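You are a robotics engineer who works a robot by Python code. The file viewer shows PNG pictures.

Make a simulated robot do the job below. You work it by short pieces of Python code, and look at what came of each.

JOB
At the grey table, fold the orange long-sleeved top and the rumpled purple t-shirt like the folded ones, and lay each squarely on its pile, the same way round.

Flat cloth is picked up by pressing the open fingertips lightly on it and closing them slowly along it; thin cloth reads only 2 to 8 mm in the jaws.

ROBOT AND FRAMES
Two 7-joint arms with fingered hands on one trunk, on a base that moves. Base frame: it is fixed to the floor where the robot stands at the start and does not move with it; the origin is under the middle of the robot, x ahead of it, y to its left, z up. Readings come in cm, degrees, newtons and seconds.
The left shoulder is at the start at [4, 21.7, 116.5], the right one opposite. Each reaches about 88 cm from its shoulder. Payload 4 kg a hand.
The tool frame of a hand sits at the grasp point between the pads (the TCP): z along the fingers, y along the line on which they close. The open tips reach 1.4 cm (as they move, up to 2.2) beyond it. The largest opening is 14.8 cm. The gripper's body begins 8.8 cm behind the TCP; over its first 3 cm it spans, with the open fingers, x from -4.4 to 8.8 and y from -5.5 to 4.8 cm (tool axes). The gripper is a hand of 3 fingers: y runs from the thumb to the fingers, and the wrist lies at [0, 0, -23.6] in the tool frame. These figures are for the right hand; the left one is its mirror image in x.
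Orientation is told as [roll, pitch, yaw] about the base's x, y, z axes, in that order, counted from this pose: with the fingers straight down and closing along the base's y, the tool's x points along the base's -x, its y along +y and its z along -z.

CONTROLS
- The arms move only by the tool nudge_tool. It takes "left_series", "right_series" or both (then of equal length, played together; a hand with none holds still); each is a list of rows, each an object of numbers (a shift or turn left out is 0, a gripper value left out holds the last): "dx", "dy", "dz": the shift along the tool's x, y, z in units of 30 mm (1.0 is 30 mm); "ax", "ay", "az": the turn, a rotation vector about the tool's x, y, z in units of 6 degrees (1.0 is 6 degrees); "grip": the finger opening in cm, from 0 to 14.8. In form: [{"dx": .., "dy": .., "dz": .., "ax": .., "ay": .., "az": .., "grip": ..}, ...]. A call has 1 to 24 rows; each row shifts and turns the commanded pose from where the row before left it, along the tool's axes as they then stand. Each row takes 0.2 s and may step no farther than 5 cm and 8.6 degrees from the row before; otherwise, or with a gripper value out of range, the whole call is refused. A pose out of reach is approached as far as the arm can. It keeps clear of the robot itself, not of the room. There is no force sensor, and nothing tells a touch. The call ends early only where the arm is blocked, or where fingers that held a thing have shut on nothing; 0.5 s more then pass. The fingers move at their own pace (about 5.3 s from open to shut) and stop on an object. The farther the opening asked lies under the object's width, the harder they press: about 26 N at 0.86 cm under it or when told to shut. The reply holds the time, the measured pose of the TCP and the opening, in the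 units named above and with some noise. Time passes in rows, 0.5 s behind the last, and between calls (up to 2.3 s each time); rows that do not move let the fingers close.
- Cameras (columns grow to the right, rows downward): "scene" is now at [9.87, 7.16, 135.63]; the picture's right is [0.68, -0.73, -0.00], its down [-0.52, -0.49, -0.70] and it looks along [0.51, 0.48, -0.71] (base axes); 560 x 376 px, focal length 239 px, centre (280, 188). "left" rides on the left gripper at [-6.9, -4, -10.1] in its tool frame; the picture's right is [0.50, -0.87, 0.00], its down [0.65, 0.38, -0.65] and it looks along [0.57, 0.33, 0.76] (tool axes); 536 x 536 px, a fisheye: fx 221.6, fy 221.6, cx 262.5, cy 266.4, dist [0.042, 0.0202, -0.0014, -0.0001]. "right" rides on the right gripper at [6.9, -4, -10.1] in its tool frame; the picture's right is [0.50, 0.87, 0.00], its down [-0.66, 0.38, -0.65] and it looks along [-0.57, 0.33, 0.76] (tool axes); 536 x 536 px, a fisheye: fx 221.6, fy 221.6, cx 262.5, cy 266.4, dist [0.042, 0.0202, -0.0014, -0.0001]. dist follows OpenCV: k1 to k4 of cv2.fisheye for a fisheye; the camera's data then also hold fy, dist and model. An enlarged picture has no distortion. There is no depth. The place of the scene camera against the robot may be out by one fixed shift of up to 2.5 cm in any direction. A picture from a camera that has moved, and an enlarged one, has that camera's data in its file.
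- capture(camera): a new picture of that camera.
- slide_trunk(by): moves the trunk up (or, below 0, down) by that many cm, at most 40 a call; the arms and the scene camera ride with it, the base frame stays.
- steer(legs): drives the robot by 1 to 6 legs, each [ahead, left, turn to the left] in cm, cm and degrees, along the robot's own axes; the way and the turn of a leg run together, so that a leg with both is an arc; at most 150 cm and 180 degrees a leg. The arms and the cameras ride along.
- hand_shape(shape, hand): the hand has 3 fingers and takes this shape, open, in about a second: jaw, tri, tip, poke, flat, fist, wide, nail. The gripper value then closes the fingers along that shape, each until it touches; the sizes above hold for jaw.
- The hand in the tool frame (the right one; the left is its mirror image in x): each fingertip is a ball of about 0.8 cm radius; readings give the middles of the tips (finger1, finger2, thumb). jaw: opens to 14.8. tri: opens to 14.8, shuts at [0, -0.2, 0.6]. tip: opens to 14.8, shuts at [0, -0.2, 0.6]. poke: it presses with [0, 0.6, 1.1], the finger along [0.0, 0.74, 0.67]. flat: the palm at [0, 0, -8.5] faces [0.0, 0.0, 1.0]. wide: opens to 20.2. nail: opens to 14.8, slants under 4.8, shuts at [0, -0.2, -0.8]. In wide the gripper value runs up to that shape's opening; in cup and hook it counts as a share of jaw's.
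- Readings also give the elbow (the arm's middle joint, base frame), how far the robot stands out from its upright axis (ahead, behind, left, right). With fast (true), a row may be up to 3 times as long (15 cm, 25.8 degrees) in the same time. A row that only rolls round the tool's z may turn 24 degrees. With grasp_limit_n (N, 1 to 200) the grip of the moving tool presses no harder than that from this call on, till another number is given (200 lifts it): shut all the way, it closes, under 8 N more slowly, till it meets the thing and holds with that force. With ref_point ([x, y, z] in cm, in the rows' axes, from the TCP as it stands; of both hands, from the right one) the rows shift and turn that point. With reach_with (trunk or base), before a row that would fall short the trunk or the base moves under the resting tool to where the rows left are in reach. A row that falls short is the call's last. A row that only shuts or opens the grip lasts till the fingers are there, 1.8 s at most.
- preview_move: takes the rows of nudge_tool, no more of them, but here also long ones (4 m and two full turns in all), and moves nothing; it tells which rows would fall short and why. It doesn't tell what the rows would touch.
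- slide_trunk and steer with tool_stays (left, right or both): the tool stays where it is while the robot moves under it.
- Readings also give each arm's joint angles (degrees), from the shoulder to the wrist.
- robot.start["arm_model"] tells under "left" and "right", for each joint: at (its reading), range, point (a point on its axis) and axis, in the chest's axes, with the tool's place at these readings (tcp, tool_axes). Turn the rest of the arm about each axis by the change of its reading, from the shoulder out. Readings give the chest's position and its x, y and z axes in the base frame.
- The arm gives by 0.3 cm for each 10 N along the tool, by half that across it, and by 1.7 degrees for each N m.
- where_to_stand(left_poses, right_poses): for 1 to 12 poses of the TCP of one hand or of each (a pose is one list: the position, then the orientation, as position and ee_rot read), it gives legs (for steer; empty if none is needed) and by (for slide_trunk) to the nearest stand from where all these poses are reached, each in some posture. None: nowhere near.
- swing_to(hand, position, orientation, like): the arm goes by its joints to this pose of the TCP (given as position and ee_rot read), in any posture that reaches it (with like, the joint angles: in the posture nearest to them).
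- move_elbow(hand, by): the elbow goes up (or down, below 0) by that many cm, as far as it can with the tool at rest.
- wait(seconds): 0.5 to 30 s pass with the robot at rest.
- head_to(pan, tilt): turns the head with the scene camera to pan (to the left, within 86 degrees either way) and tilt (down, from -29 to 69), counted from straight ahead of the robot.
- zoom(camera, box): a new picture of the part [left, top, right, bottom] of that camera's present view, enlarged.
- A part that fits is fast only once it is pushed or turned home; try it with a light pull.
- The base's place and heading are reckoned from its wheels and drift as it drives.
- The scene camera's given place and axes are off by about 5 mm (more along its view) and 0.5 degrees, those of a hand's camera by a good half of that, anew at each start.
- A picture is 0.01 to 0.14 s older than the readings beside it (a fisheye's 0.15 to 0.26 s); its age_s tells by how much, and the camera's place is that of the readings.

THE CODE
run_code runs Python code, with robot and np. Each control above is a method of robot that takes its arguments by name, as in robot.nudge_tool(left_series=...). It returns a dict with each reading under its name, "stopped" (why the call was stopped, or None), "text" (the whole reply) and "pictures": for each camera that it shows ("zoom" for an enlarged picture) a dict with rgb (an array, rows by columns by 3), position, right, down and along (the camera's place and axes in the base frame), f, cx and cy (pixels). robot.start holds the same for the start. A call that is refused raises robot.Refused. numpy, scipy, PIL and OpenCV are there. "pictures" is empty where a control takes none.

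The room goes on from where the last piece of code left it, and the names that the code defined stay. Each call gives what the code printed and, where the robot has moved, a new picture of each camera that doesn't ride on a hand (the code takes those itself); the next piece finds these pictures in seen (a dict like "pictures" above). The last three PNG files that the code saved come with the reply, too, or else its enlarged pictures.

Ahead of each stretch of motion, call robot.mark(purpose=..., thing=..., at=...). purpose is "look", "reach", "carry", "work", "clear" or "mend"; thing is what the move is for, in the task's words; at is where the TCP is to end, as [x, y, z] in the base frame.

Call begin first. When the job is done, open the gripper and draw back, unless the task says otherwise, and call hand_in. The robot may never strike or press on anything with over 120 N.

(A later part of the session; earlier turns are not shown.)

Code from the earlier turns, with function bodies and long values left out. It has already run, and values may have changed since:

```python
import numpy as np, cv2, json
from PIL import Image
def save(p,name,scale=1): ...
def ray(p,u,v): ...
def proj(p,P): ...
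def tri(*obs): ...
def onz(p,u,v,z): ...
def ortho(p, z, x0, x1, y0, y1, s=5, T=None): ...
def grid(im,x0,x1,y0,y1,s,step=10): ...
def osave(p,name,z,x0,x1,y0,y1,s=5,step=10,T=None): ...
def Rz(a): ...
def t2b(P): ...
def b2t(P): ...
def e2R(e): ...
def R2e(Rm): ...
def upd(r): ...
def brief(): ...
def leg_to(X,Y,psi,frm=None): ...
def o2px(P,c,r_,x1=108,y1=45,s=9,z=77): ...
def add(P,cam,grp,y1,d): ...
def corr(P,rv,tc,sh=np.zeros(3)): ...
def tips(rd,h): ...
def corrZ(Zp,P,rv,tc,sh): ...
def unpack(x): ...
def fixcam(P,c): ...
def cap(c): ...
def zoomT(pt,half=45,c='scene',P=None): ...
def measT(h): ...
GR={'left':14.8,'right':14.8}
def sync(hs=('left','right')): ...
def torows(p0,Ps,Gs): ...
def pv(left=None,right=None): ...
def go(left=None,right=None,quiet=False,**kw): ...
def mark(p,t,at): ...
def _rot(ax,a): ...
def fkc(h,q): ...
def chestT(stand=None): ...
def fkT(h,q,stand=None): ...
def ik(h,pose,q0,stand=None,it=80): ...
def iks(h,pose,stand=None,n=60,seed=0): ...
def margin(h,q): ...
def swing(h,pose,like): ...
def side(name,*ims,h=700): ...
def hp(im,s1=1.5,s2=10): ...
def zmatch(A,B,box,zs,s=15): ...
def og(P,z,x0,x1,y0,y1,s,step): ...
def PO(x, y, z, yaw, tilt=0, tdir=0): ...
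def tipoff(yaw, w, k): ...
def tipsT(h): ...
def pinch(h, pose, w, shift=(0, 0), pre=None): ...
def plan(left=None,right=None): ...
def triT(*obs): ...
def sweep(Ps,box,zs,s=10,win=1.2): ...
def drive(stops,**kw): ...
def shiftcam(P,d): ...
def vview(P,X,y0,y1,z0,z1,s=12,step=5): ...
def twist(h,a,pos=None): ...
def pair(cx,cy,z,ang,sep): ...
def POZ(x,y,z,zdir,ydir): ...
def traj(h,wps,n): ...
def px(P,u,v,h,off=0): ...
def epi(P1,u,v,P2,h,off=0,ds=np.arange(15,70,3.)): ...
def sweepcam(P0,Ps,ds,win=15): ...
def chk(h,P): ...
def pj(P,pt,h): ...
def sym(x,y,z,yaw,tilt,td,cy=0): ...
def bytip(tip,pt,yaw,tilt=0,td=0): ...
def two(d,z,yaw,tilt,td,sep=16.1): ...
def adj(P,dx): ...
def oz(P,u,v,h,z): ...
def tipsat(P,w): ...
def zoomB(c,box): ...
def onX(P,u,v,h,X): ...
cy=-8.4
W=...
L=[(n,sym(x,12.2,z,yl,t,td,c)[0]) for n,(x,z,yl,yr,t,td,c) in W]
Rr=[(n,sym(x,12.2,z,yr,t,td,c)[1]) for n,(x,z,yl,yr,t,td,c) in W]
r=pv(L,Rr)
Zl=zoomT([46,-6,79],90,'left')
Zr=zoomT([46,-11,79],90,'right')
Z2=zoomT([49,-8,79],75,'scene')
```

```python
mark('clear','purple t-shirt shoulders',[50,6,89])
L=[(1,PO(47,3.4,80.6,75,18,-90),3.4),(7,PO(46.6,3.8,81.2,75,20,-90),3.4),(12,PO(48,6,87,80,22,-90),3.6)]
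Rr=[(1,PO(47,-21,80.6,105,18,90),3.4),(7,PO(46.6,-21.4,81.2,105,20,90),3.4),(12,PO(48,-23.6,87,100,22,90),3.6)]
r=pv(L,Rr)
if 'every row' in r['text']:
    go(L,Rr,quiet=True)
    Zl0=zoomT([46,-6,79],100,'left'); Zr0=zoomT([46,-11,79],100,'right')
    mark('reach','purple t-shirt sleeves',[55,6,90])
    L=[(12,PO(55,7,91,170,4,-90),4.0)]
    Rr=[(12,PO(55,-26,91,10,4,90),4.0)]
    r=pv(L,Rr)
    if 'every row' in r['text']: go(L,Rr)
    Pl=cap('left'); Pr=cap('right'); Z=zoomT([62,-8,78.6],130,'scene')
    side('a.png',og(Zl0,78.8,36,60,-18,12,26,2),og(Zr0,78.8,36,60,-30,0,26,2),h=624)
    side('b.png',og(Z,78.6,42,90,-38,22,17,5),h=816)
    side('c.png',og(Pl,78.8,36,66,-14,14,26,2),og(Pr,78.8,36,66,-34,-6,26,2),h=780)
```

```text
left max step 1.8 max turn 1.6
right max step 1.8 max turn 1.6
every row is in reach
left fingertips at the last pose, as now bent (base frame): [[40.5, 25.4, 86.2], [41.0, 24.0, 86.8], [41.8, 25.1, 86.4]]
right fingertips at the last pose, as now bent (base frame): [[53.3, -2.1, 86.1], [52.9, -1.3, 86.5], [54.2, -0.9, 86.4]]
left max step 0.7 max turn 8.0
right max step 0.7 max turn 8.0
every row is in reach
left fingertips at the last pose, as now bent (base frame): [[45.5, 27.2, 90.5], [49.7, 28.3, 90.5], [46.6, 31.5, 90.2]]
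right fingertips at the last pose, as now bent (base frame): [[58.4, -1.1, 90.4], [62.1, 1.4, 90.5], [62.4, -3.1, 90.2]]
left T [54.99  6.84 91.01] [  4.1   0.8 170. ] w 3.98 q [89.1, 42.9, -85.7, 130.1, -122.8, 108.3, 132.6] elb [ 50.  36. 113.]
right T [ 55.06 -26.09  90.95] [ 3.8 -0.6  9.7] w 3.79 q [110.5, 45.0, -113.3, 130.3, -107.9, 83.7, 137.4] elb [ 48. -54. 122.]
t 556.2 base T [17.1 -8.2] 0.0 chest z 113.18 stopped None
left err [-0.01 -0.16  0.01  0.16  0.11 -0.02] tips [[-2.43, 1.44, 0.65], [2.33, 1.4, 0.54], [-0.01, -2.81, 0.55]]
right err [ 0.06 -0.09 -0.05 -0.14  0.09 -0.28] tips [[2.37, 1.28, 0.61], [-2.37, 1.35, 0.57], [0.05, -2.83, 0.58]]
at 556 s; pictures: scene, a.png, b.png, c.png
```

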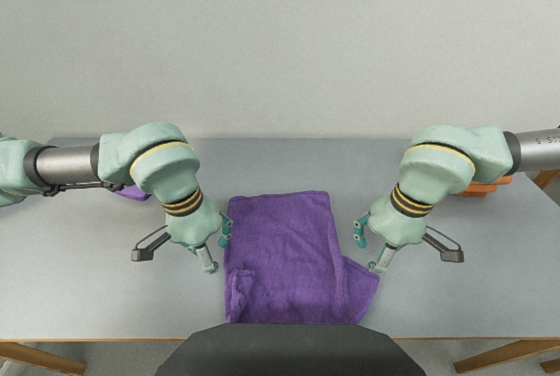

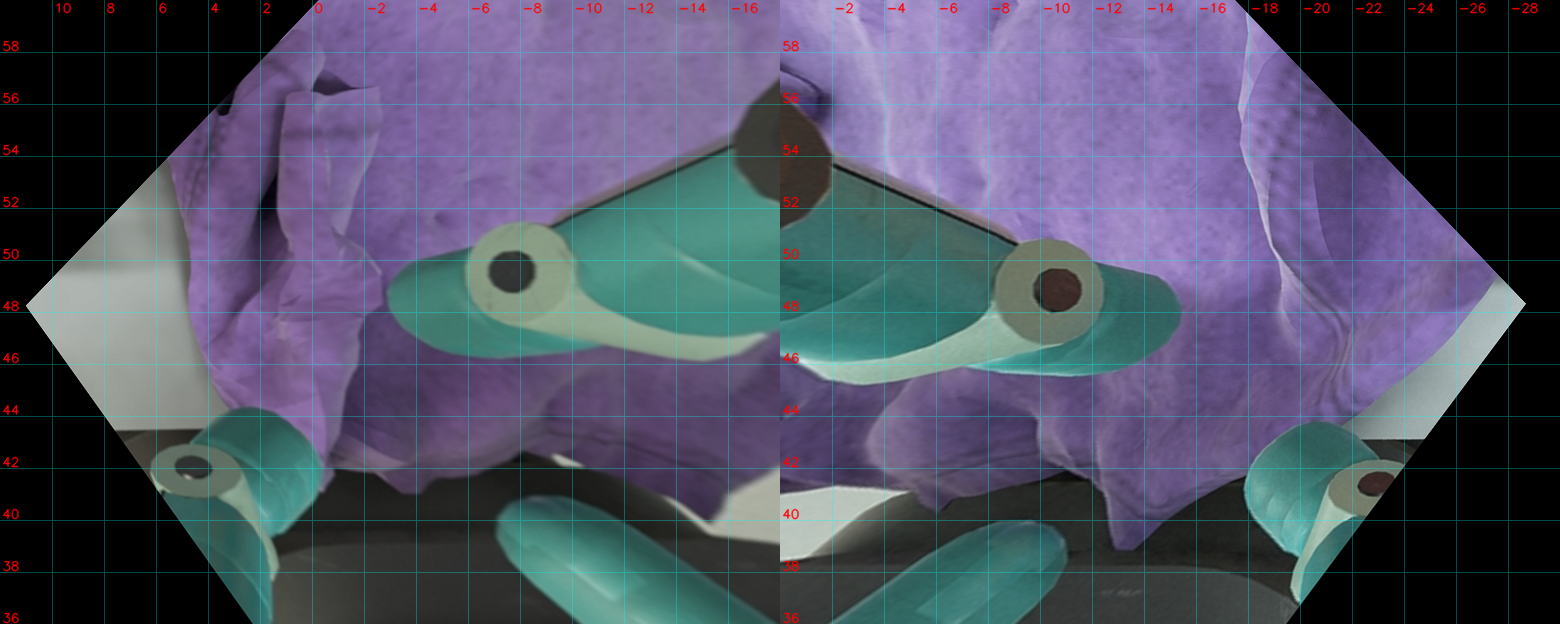

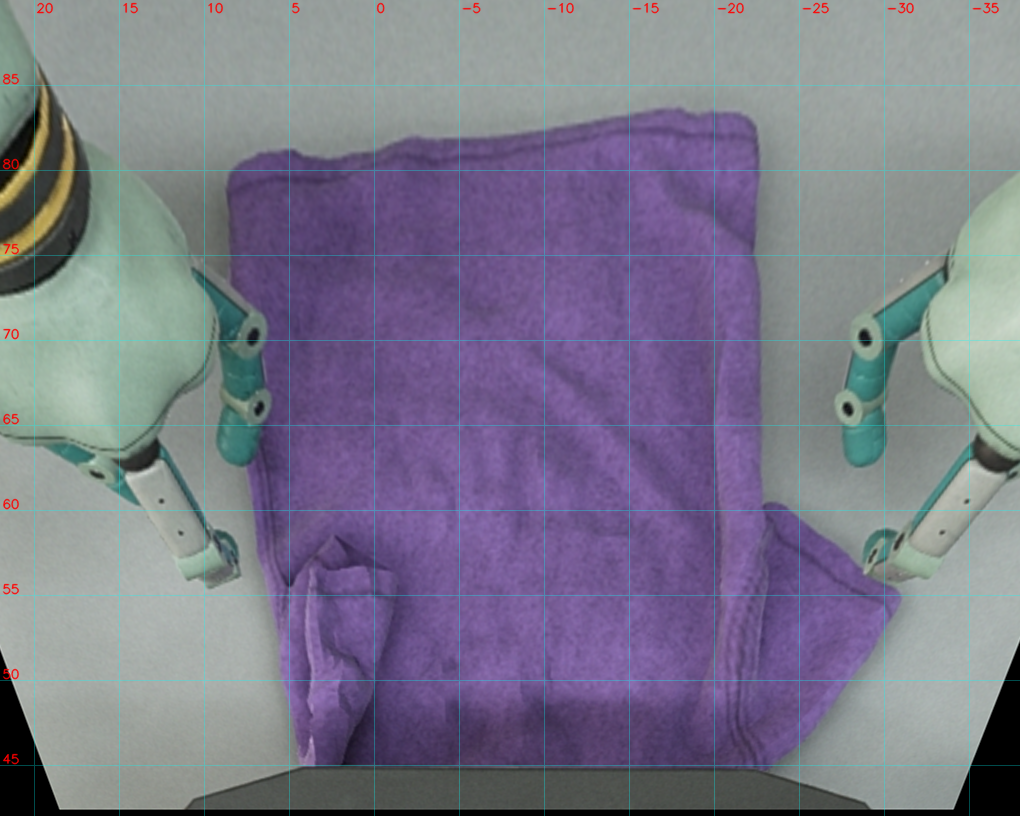

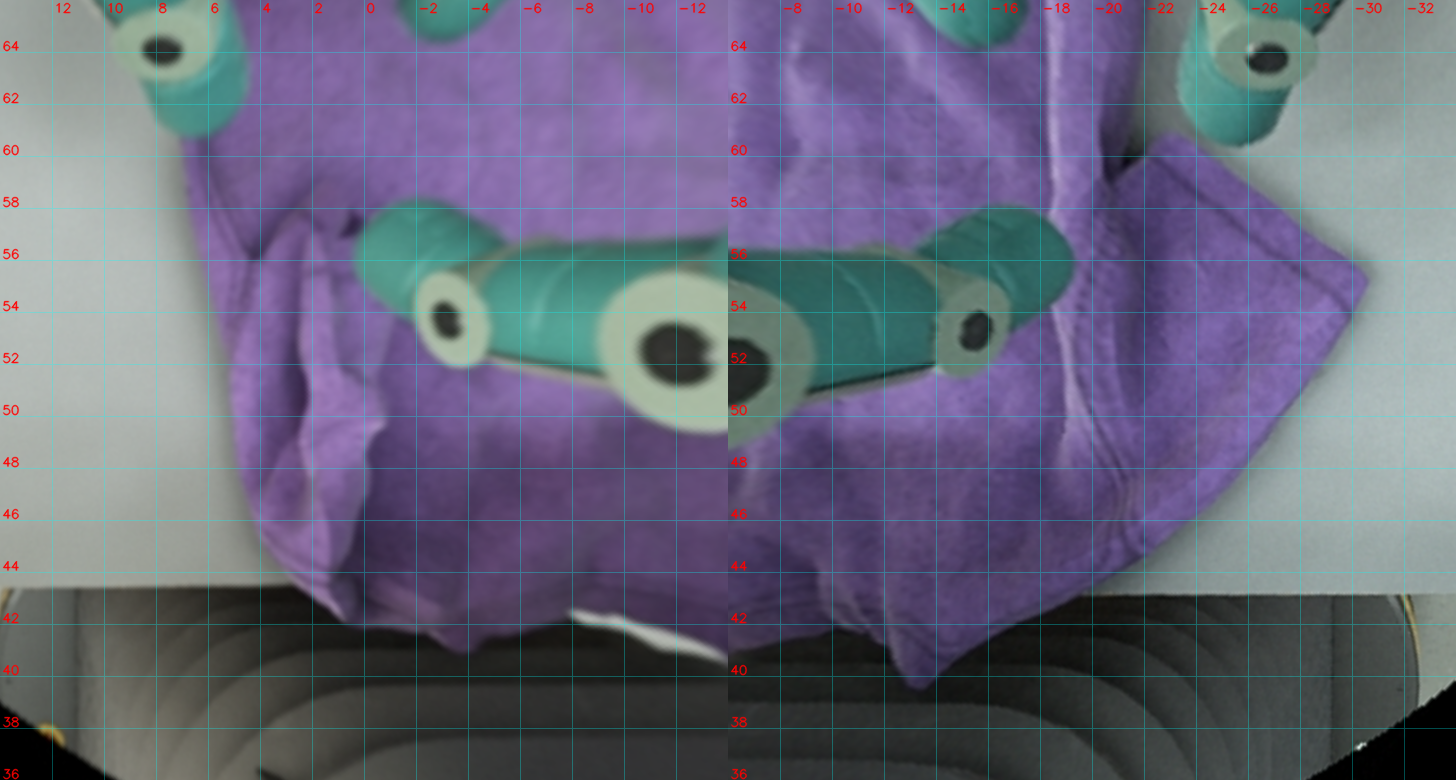

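```python
Za=zoomT([52,2,79.5],45,'scene'); Zb=zoomT([52,2,79.5],55,'left'); Zc=zoomT([52,2,79.5],35,'right')
side('a.png',Za['rgb'],Zb['rgb'],h=700)
side('b.png',Zc['rgb'],zoomT([53,-24,79],70,'right')['rgb'],h=700)
H,S=sweep([Za,Zb],(44,60,-4,8),np.arange(78,83.1,0.25),s=14,win=1.2)
print(np.where(S>0.4,H,0)[7::14,7::14].round(1))
```

```text
[[ 0.  83.  82.2 80.8 78.5  0.  83.  83.   0.   0.   0.   0. ]
 [ 0.  79.   0.  79.  79.   0.  80.5 79.8  0.   0.   0.   0. ]
 [ 0.   0.  79.8 79.5 79.  82.  81.2 80.2  0.   0.   0.   0. ]
 [ 0.   0.   0.  79.5 79.2 82.8  0.   0.   0.   0.   0.   0. ]
 [81.8  0.   0.  79.5 79.5  0.   0.   0.   0.   0.   0.   0. ]
 [81.2 80.8 79.8 79.8  0.  78.8  0.   0.   0.   0.   0.   0. ]
 [81.2 79.5 79.5 82.5 82.5 78.5 78.   0.  79.  81.  81.   0. ]
 [80.  79.2 79.2 82.8 81.  78.5  0.   0.  79.   0.   0.  79.2]
 [79.5 79.  79.  81.2 81.5 82.   0.   0.   0.   0.   0.   0. ]
 [79.  79.2 79.2 81.2 81.5 81.5  0.   0.   0.   0.   0.   0. ]
 [80.8 79.8 79.5 80.8 80.8 81.   0.   0.   0.   0.  81.2  0. ]
 [ 0.  80.2 79.2 79.8 80.  80.8 81.8  0.   0.   0.   0.   0. ]
 [ 0.   0.   0.  79.5 80.8 80.8  0.  80.  80.   0.  78.5 78. ]
 [ 0.   0.   0.  83.  80.8 80.8  0.  80.2 80.  79.5 78.8 78.2]
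 [ 0.   0.   0.   0.  83.   0.  81.8 80.5 80.2 79.5 79.  78.2]
 [78.  78.  78.  80.  83.  82.5 81.8 81.  80.2 79.8 79.  78.5]]
at 556 s; pictures: a.png, b.png
```

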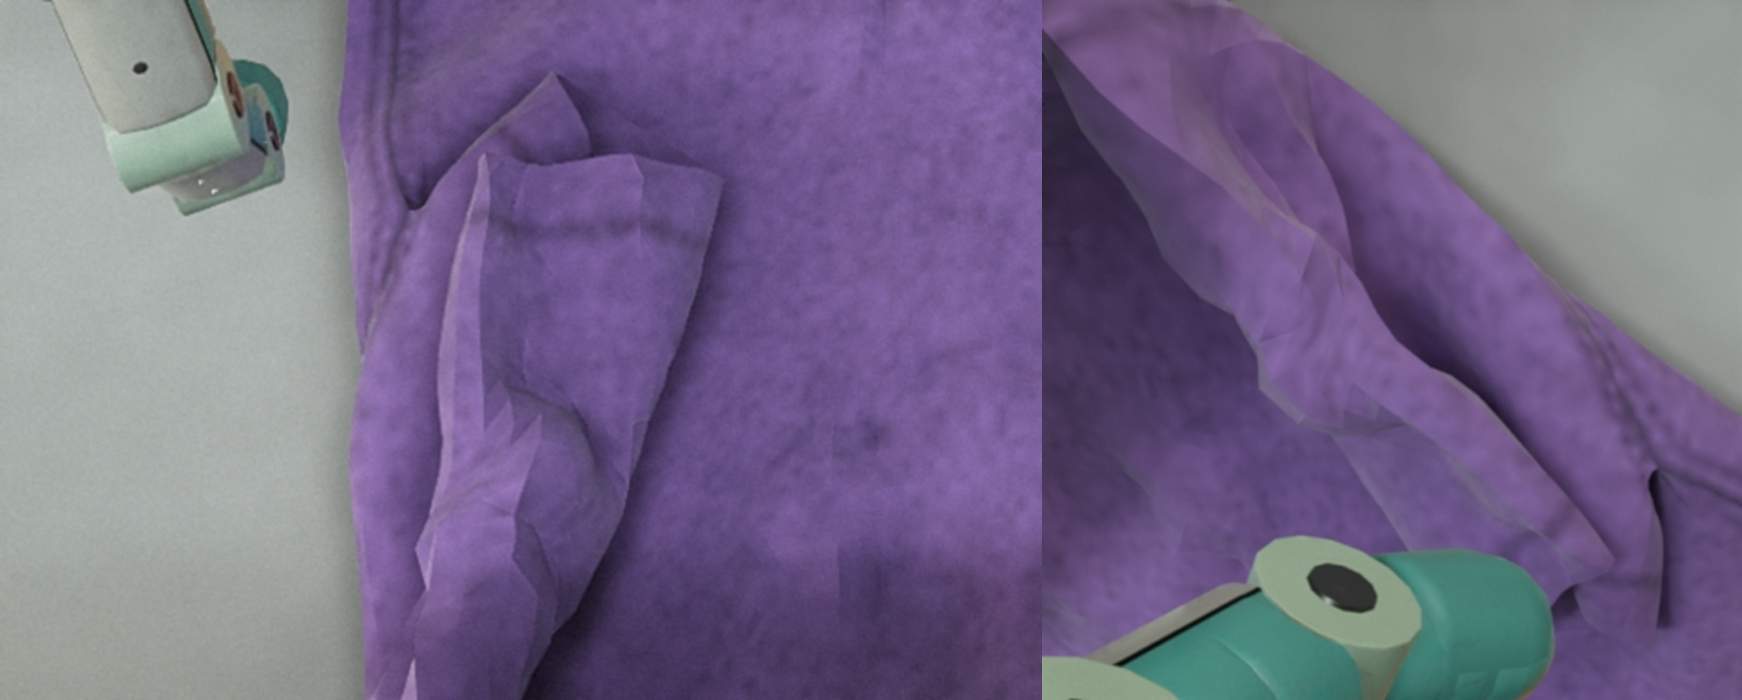

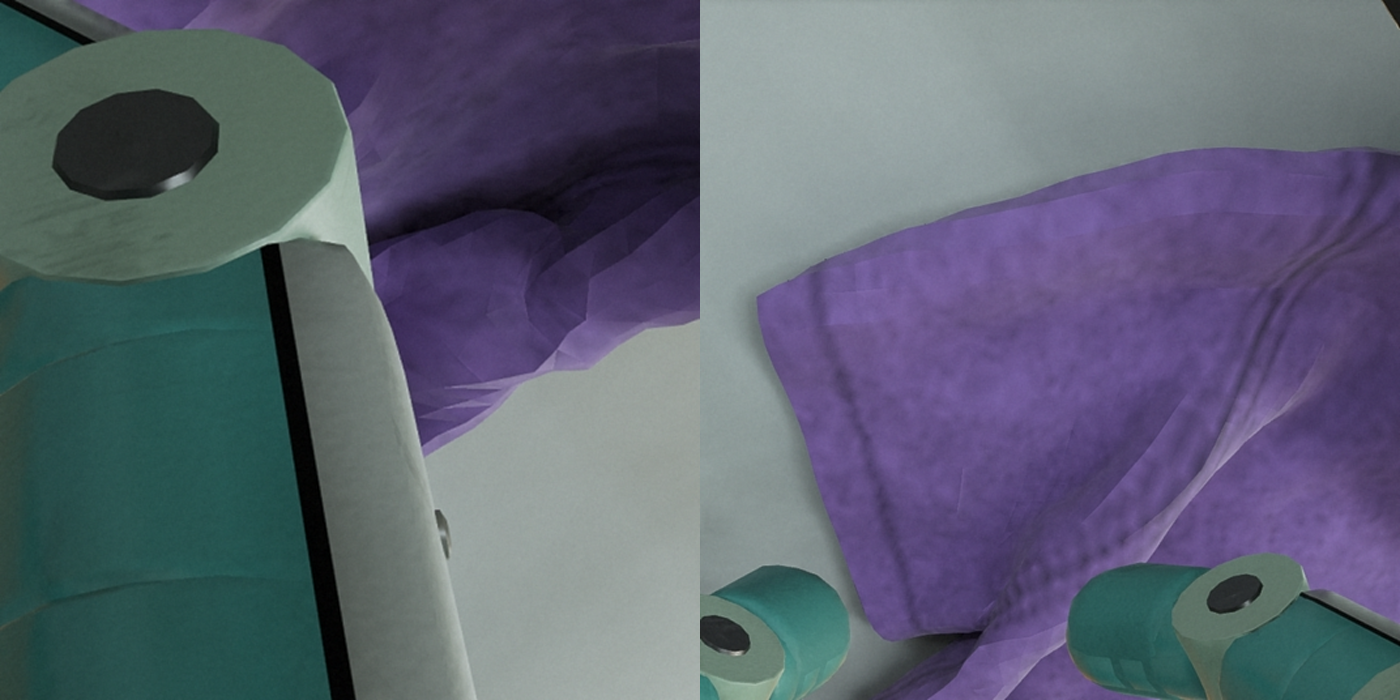

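```python
mark('reach','purple t-shirt sleeves',[53.3,2.7,80.4])
L=[(8,PO(53.3,2.7,83.5,180),4.0),(12,PO(53.3,2.7,80.4,180),4.0)]
Rr=[(9,PO(53.8,-27.4,82.5,80),3.5),(12,PO(53.8,-27.4,79.45,80),3.5)]
r=pv(L,Rr)
if 'every row' in r['text']:
    go(L,Rr,quiet=True)
    A=zoomT([53.3,2.7,79.8],65,'left'); B=zoomT([53.8,-27.4,78.6],65,'right')
    side('a.png',A['rgb'],B['rgb'],h=650)
    pl=pinch('left',PO(53.3,2.7,80.4,180),4.0,(0,0.2)); pr=pinch('right',PO(53.8,-27.4,79.45,80),4.0,(-0.45,1.2))
    go(pl,pr); GR['left']=GR['right']=0
    A=zoomT([53.3,2.9,79.8],65,'left'); B=zoomT([53.4,-26.2,78.6],65,'right')
    side('b.png',A['rgb'],B['rgb'],h=650)
```

```text
left max step 1.0 max turn 1.3
right max step 1.0 max turn 7.7
every row is in reach
left fingertips at the last pose, as now bent (base frame): [[45.9, 22.2, 79.8], [50.3, 24.2, 79.8], [46.3, 27.0, 79.8]]
right fingertips at the last pose, as now bent (base frame): [[59.8, -5.4, 78.8], [58.5, -0.7, 78.8], [63.2, -2.0, 78.8]]
left T [53.32  2.68 80.48] [  0.2   0.1 179.7] w 0.0 q [77.1, 32.8, -93.4, 128.1, -139.5, 107.2, 151.5] elb [ 53.  31. 106.]
right T [ 53.48 -26.41  79.62] [-0.1  0.  79.8] w 0.14 q [100.2, 38.7, -125.6, 130.3, -124.6, 74.0, 82.0] elb [ 51. -51. 117.]
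t 565.5 base T [17.1 -8.2] 0.0 chest z 113.09 stopped None
left err [ 0.02 -0.22  0.08  0.2   0.1  -0.3 ] tips [[-0.86, 0.54, 0.69], [0.73, 0.5, 0.71], [-0.01, -0.86, 0.54]]
right err [ 0.13 -0.21  0.17 -0.1   0.   -0.2 ] tips [[0.72, 0.52, 0.66], [-0.92, 0.53, 0.57], [-0.02, -0.91, 0.63]]
at 566 s; pictures: scene, a.png, b.png
```

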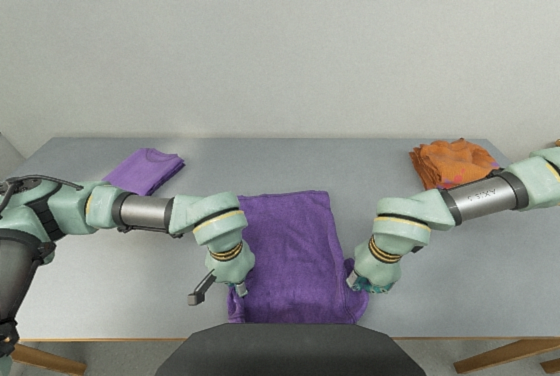

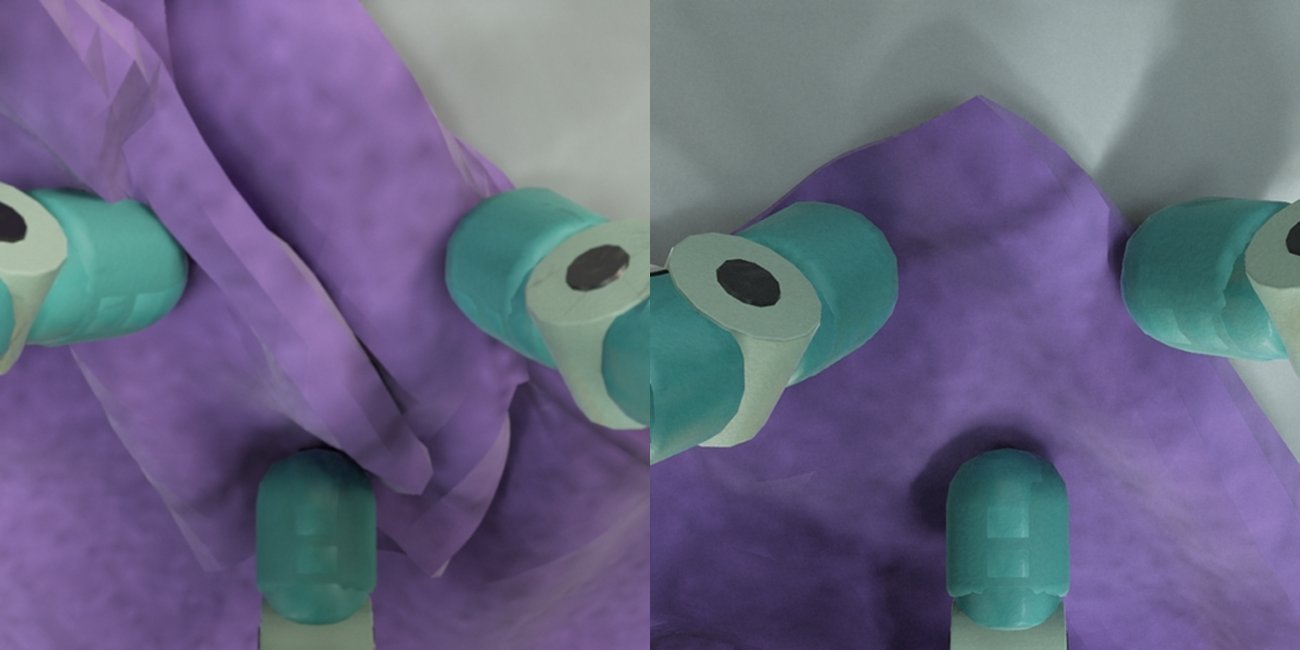

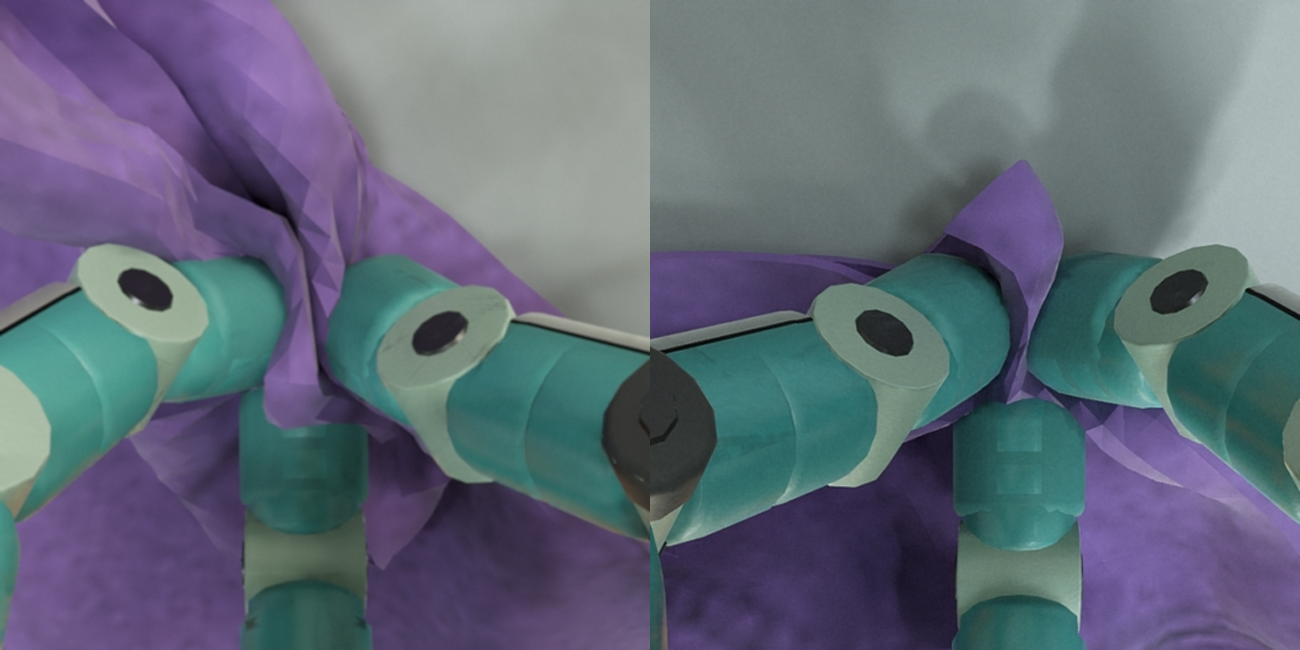

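```python
import inspect
brief()
```

```text
left T [53.32  2.68 80.48] [  0.2   0.1 179.7] w 0.0 q [77.1, 32.8, -93.4, 128.1, -139.5, 107.2, 151.5] elb [ 53.  31. 106.]
right T [ 53.48 -26.41  79.62] [-0.1  0.  79.8] w 0.14 q [100.2, 38.7, -125.6, 130.3, -124.6, 74.0, 82.0] elb [ 51. -51. 117.]
t 565.5 base T [17.1 -8.2] 0.0 chest z 113.09 stopped None
at 566 s; pictures: none, as the robot has not moved
```

```python
S=cap('scene');L=cap('left');R=cap('right')
side('a.png',S,h=752)
side('b.png',L,R,h=700)
Image.fromarray(np.asarray(og(S,78.6,34,94,-36,24,14,5))).save('c.png')
```

```text
at 566 s; pictures: a.png, b.png, c.png
```

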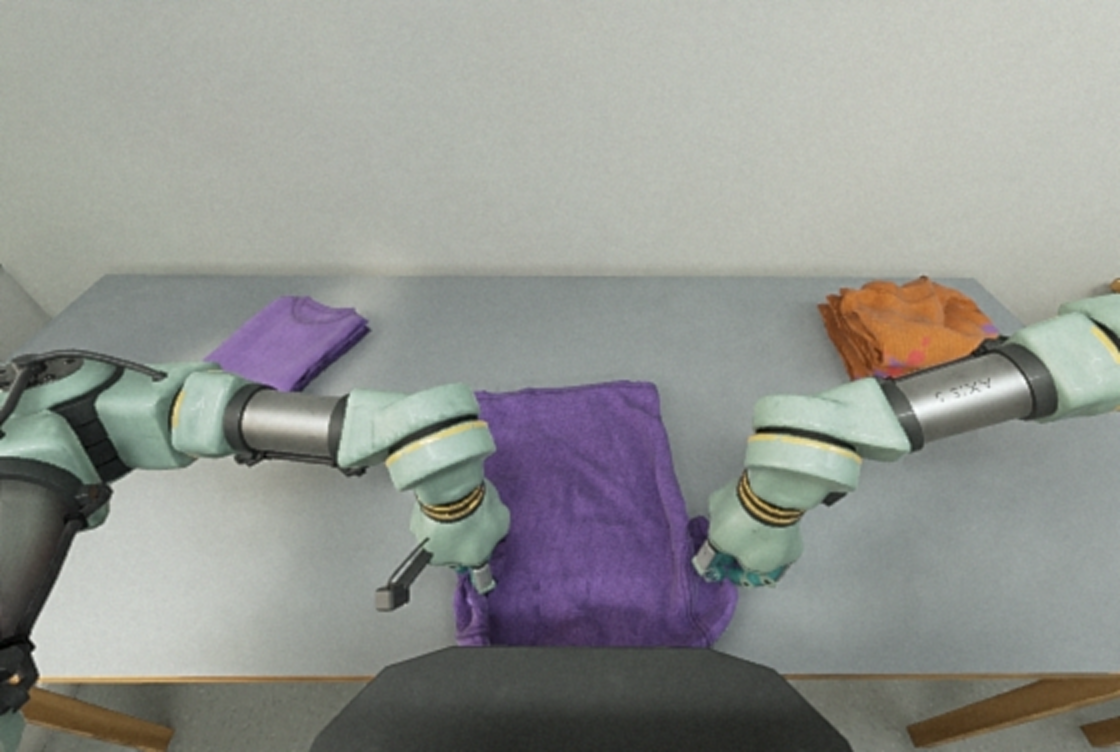

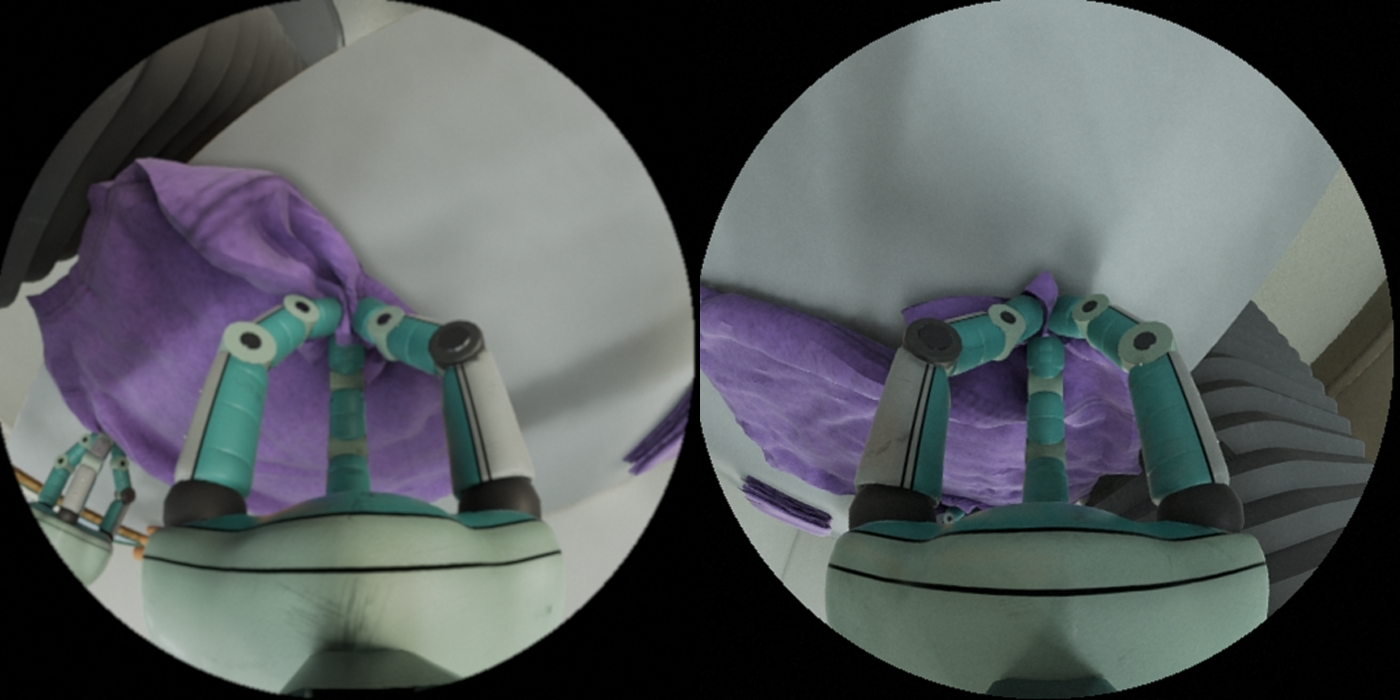

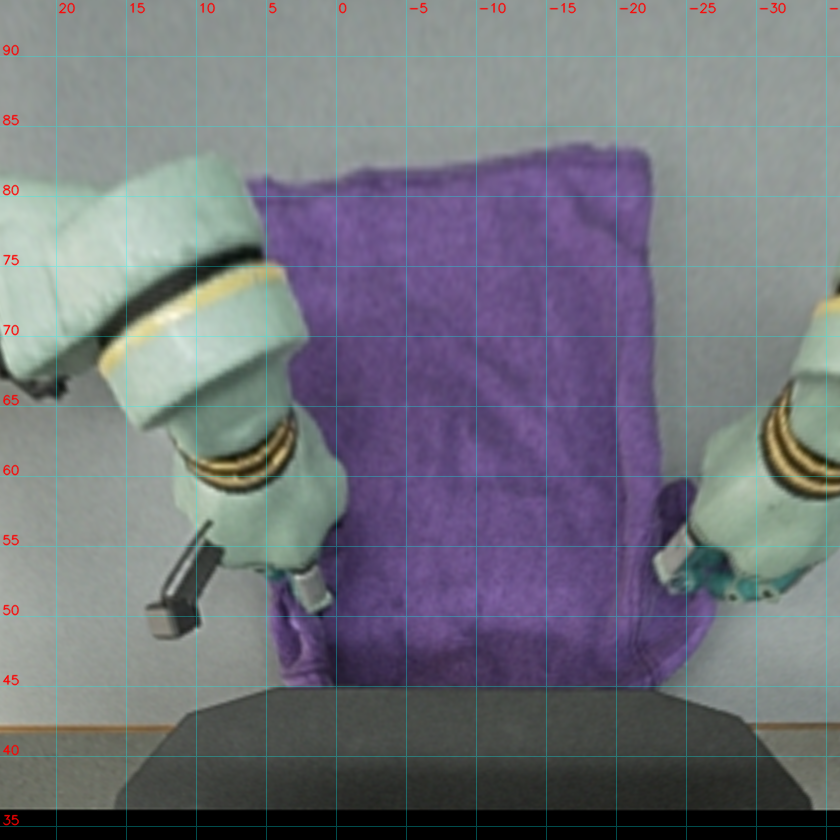

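```python
Lw=[(3,PO(53.3,2.4,82.6,180,6,-90)),(8,PO(53.2,0.3,85.3,178,15,-90))]
Rw=[(3,PO(53.3,-24.8,83.2,80,6,90)),(6,PO(53.2,-20.8,86.6,80,13,90)),(8,PO(53.2,-17.3,87.6,80,18,90))]
r=pv(Lw,Rw)
if 'every row' in r['text']:
    mark('work','purple t-shirt: fold the sleeves in',[53.2,-17.3,87.6])
    go(Lw,Rw)
    S=cap('scene');L=cap('left');R=cap('right')
    side('a.png',zoomT([55,-8,80],110),h=800)
    side('b.png',L,R,h=700)
    Image.fromarray(np.asarray(og(S,78.6,34,94,-36,24,14,5))).save('c.png')
```

```text
left max step 0.9 max turn 2.5
right max step 2.2 max turn 3.1
every row is in reach
left fingertips at the last pose, as now bent (base frame): [[47.8, 21.2, 84.8], [49.3, 21.9, 84.8], [48.1, 22.9, 84.5]]
right fingertips at the last pose, as now bent (base frame): [[55.3, 5.6, 86.7], [55.0, 7.0, 87.2], [56.5, 6.6, 86.9]]
left T [53.29  0.17 85.32] [ 15.2   0.5 178.1] w 0.0 q [74.9, 39.0, -82.3, 132.0, -130.3, 97.5, 150.1] elb [ 51.  34. 106.]
right T [ 53.3  -17.44  87.57] [  3.2 -17.7  79.5] w 0.13 q [101.6, 40.4, -111.4, 133.1, -111.6, 65.6, 83.8] elb [ 50. -51. 118.]
t 567.7 base T [17.1 -8.2] 0.0 chest z 113.12 stopped None
left err [ 0.09 -0.13  0.02  0.21 -0.02  0.03] tips [[-0.86, 0.54, 0.69], [0.65, 0.57, 0.69], [-0.01, -0.86, 0.54]]
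right err [ 0.1  -0.14 -0.03 -0.03  0.02  0.  ] tips [[0.72, 0.52, 0.66], [-0.92, 0.53, 0.57], [-0.02, -0.91, 0.63]]
at 568 s; pictures: scene, a.png, b.png, c.png
```

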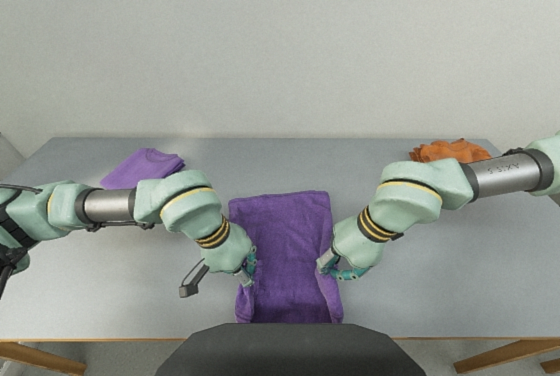

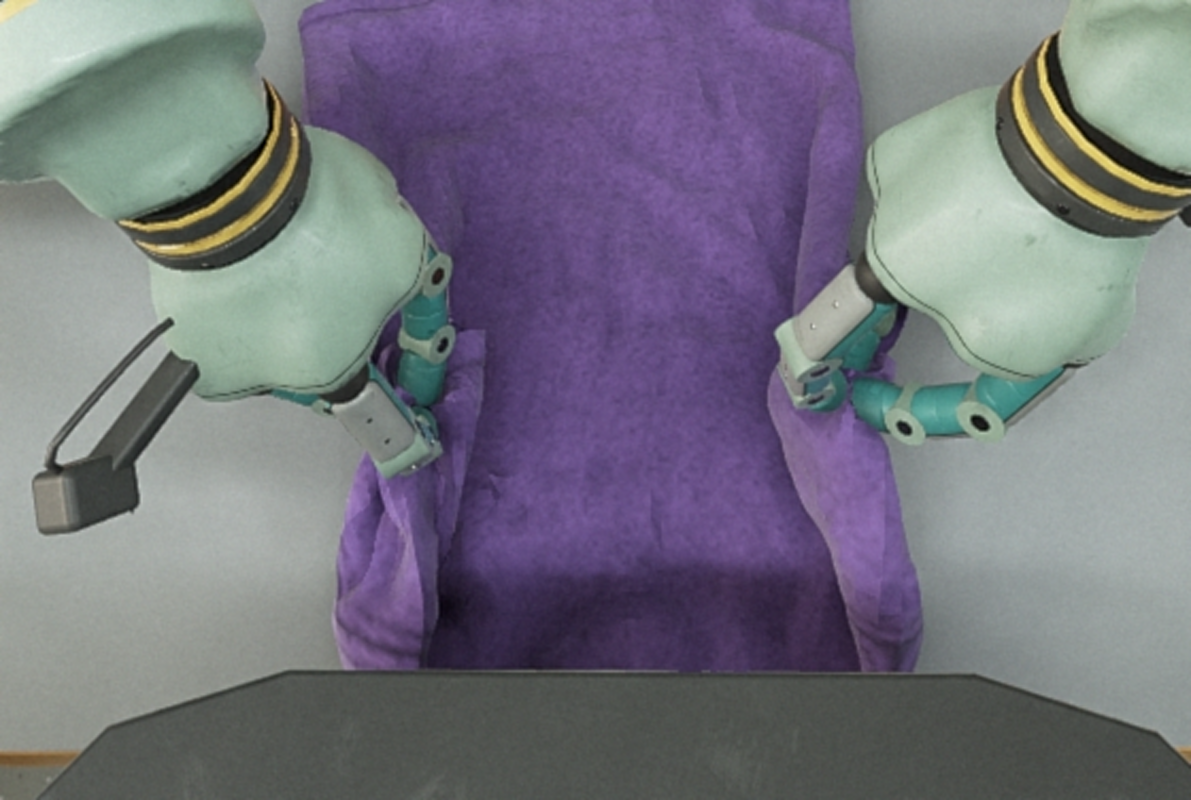

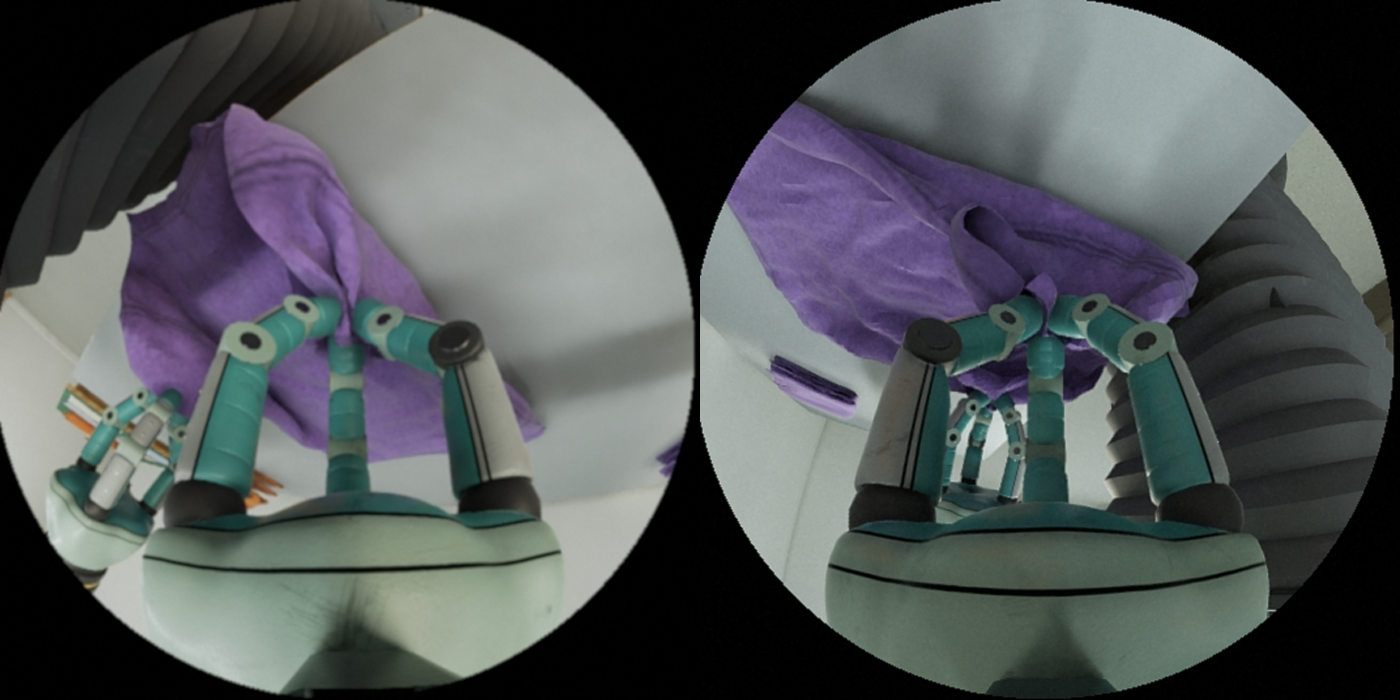

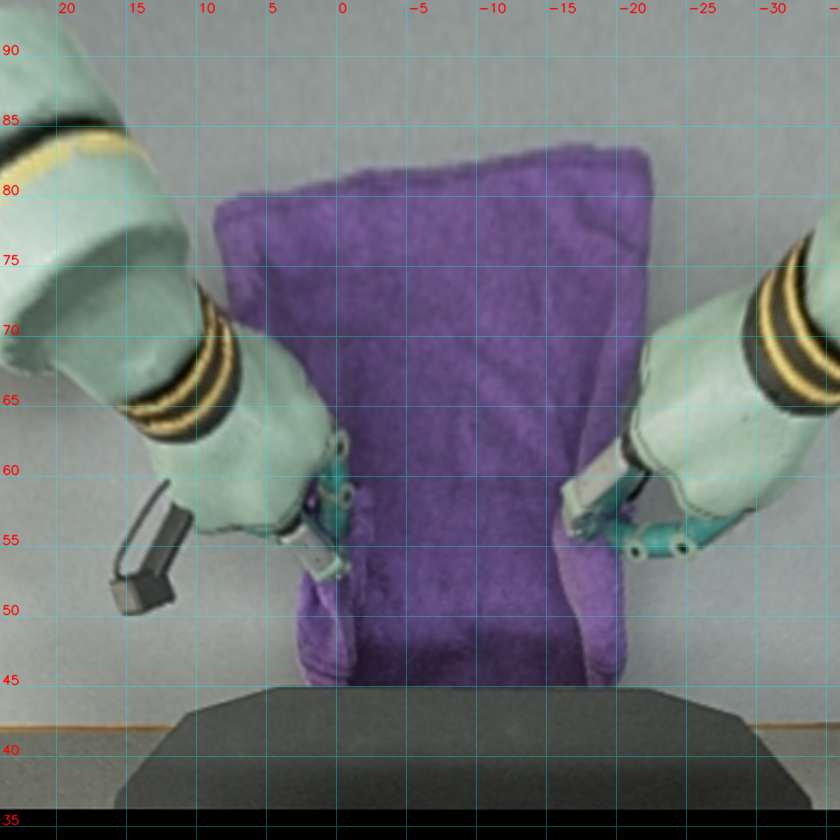

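```python
A=og(R,78.6,36,86,-32,-6,18,2); B=og(L,78.6,36,86,-12,14,18,2)
side('a.png',np.asarray(B),np.asarray(A),h=900)
ZL=zoomB('left',[130,50,400,320]); ZR=zoomB('right',[130,60,400,330])
side('b.png',ZL,ZR,h=750)
```

```text
at 568 s; pictures: a.png, b.png
```

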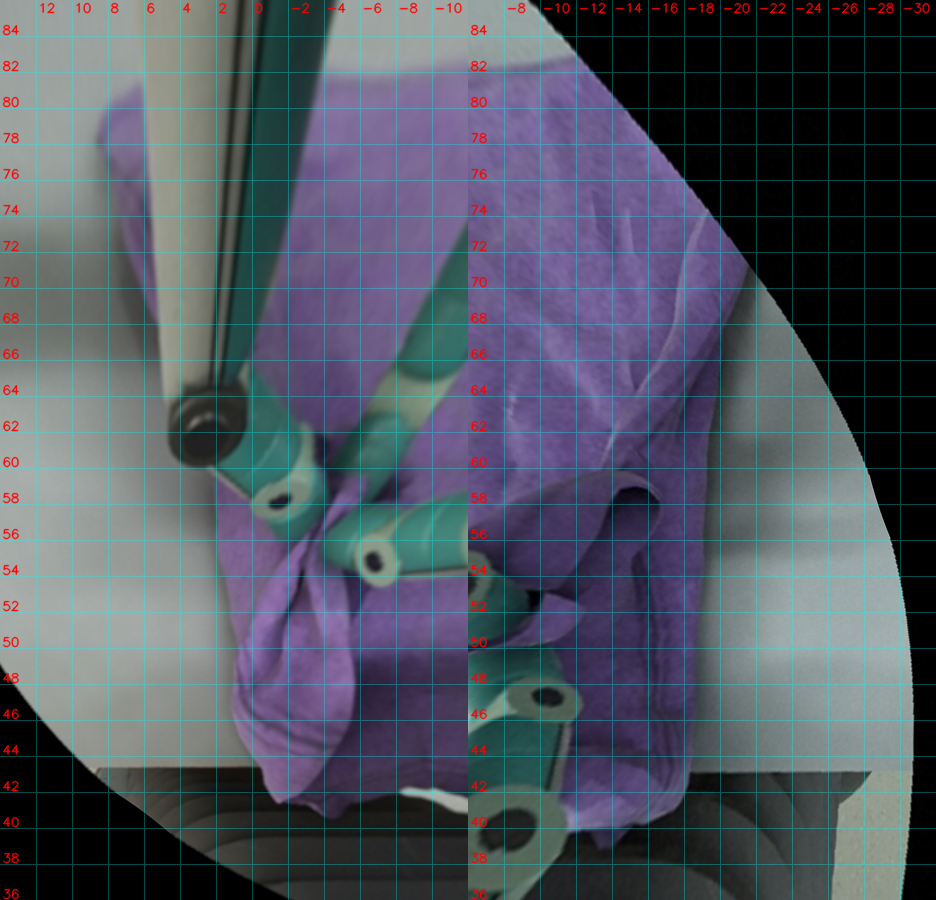

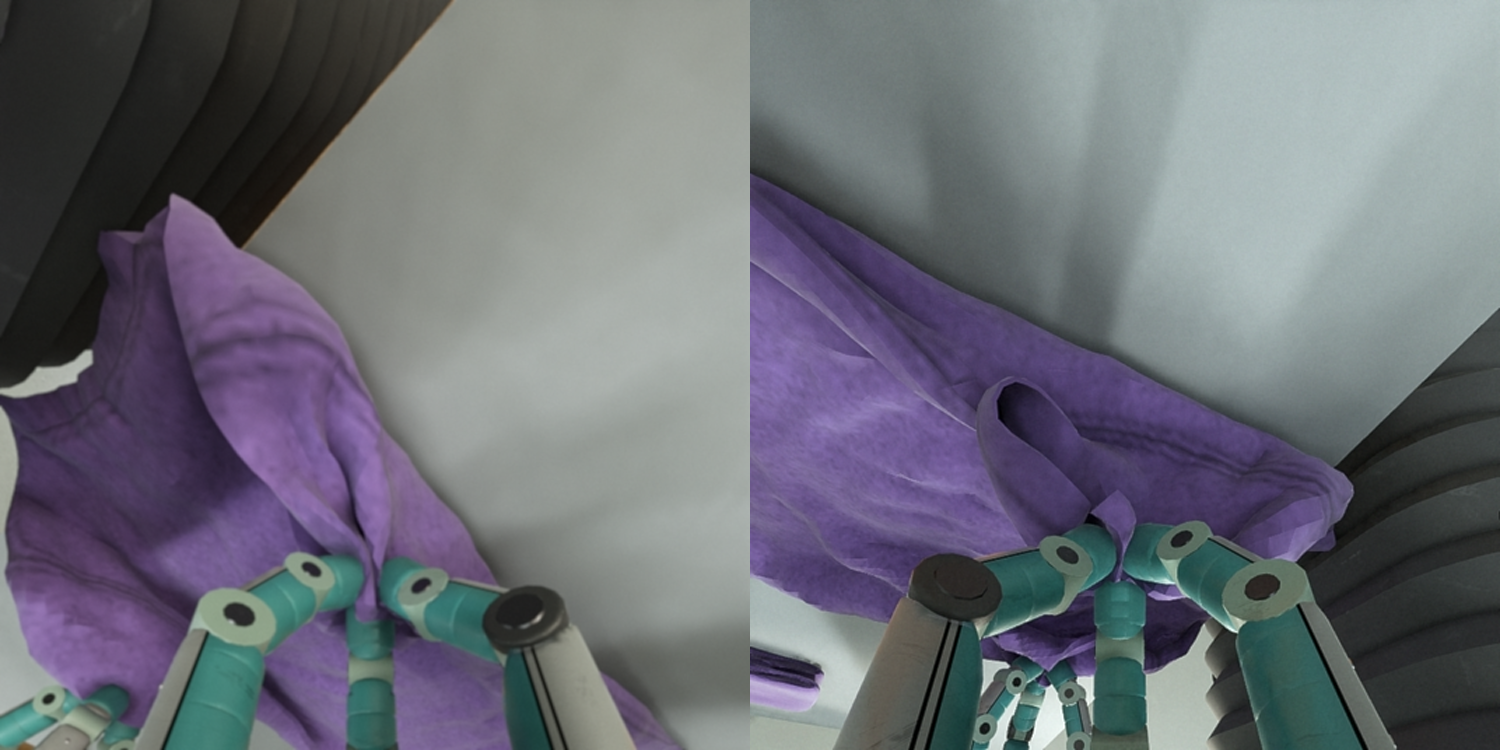

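```python
Lw=[(5,PO(53.2,0.0,85.5,178,33,-90)),(10,PO(53.2,0.0,85.5,178,33,-90))]
Rw=[(3,PO(53.2,-13.6,86.2,80,24,90)),(6,PO(53.1,-10.2,83.6,80,26,90)),(8,PO(53.1,-9.2,82.2,80,26,90)),(10,PO(53.1,-9.2,81.5,80,26,90))]
r=pv(Lw,Rw)
if 'every row' in r['text']:
    mark('work','purple t-shirt: lay the right sleeve on the back',[53.1,-9.2,81.5])
    go(Lw,Rw)
    S=cap('scene');L=cap('left');R=cap('right')
    A=og(R,78.9,36,86,-32,-6,18,2); B=og(L,78.9,36,86,-12,14,18,2)
    side('a.png',zoomT([55,-8,80],110),h=800)
    side('b.png',L,R,h=700)
    side('c.png',np.asarray(B),np.asarray(A),np.asarray(og(S,79.3,36,86,-28,12,18,2)),h=900)
```

```text
left max step 0.1 max turn 5.3
right max step 1.6 max turn 2.7
every row is in reach
left fingertips at the last pose, as now bent (base frame): [[48.0, 20.8, 85.2], [49.5, 21.4, 85.3], [48.4, 22.3, 84.5]]
right fingertips at the last pose, as now bent (base frame): [[51.8, 13.1, 80.5], [51.5, 14.4, 81.3], [53.1, 14.0, 80.8]]
left T [53.26 -0.11 85.5 ] [ 33.    1.3 178.2] w 0.0 q [62.1, 49.2, -72.0, 132.5, -122.1, 78.8, 143.9] elb [ 45.  39. 102.]
right T [53.24 -9.27 81.44] [  4.8 -25.5  78.9] w 0.13 q [87.8, 31.1, -110.0, 127.5, -125.2, 57.2, 95.8] elb [ 54. -46. 111.]
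t 570.7 base T [17.1 -8.2] 0.0 chest z 113.15 stopped None
left err [ 0.06 -0.11  0.    0.02  0.21 -0.12] tips [[-0.86, 0.54, 0.69], [0.65, 0.57, 0.69], [-0.01, -0.86, 0.54]]
right err [ 0.14 -0.07 -0.06 -0.04  0.08 -0.  ] tips [[0.72, 0.52, 0.66], [-0.92, 0.53, 0.57], [-0.02, -0.91, 0.63]]
at 571 s; pictures: scene, a.png, b.png, c.png
```

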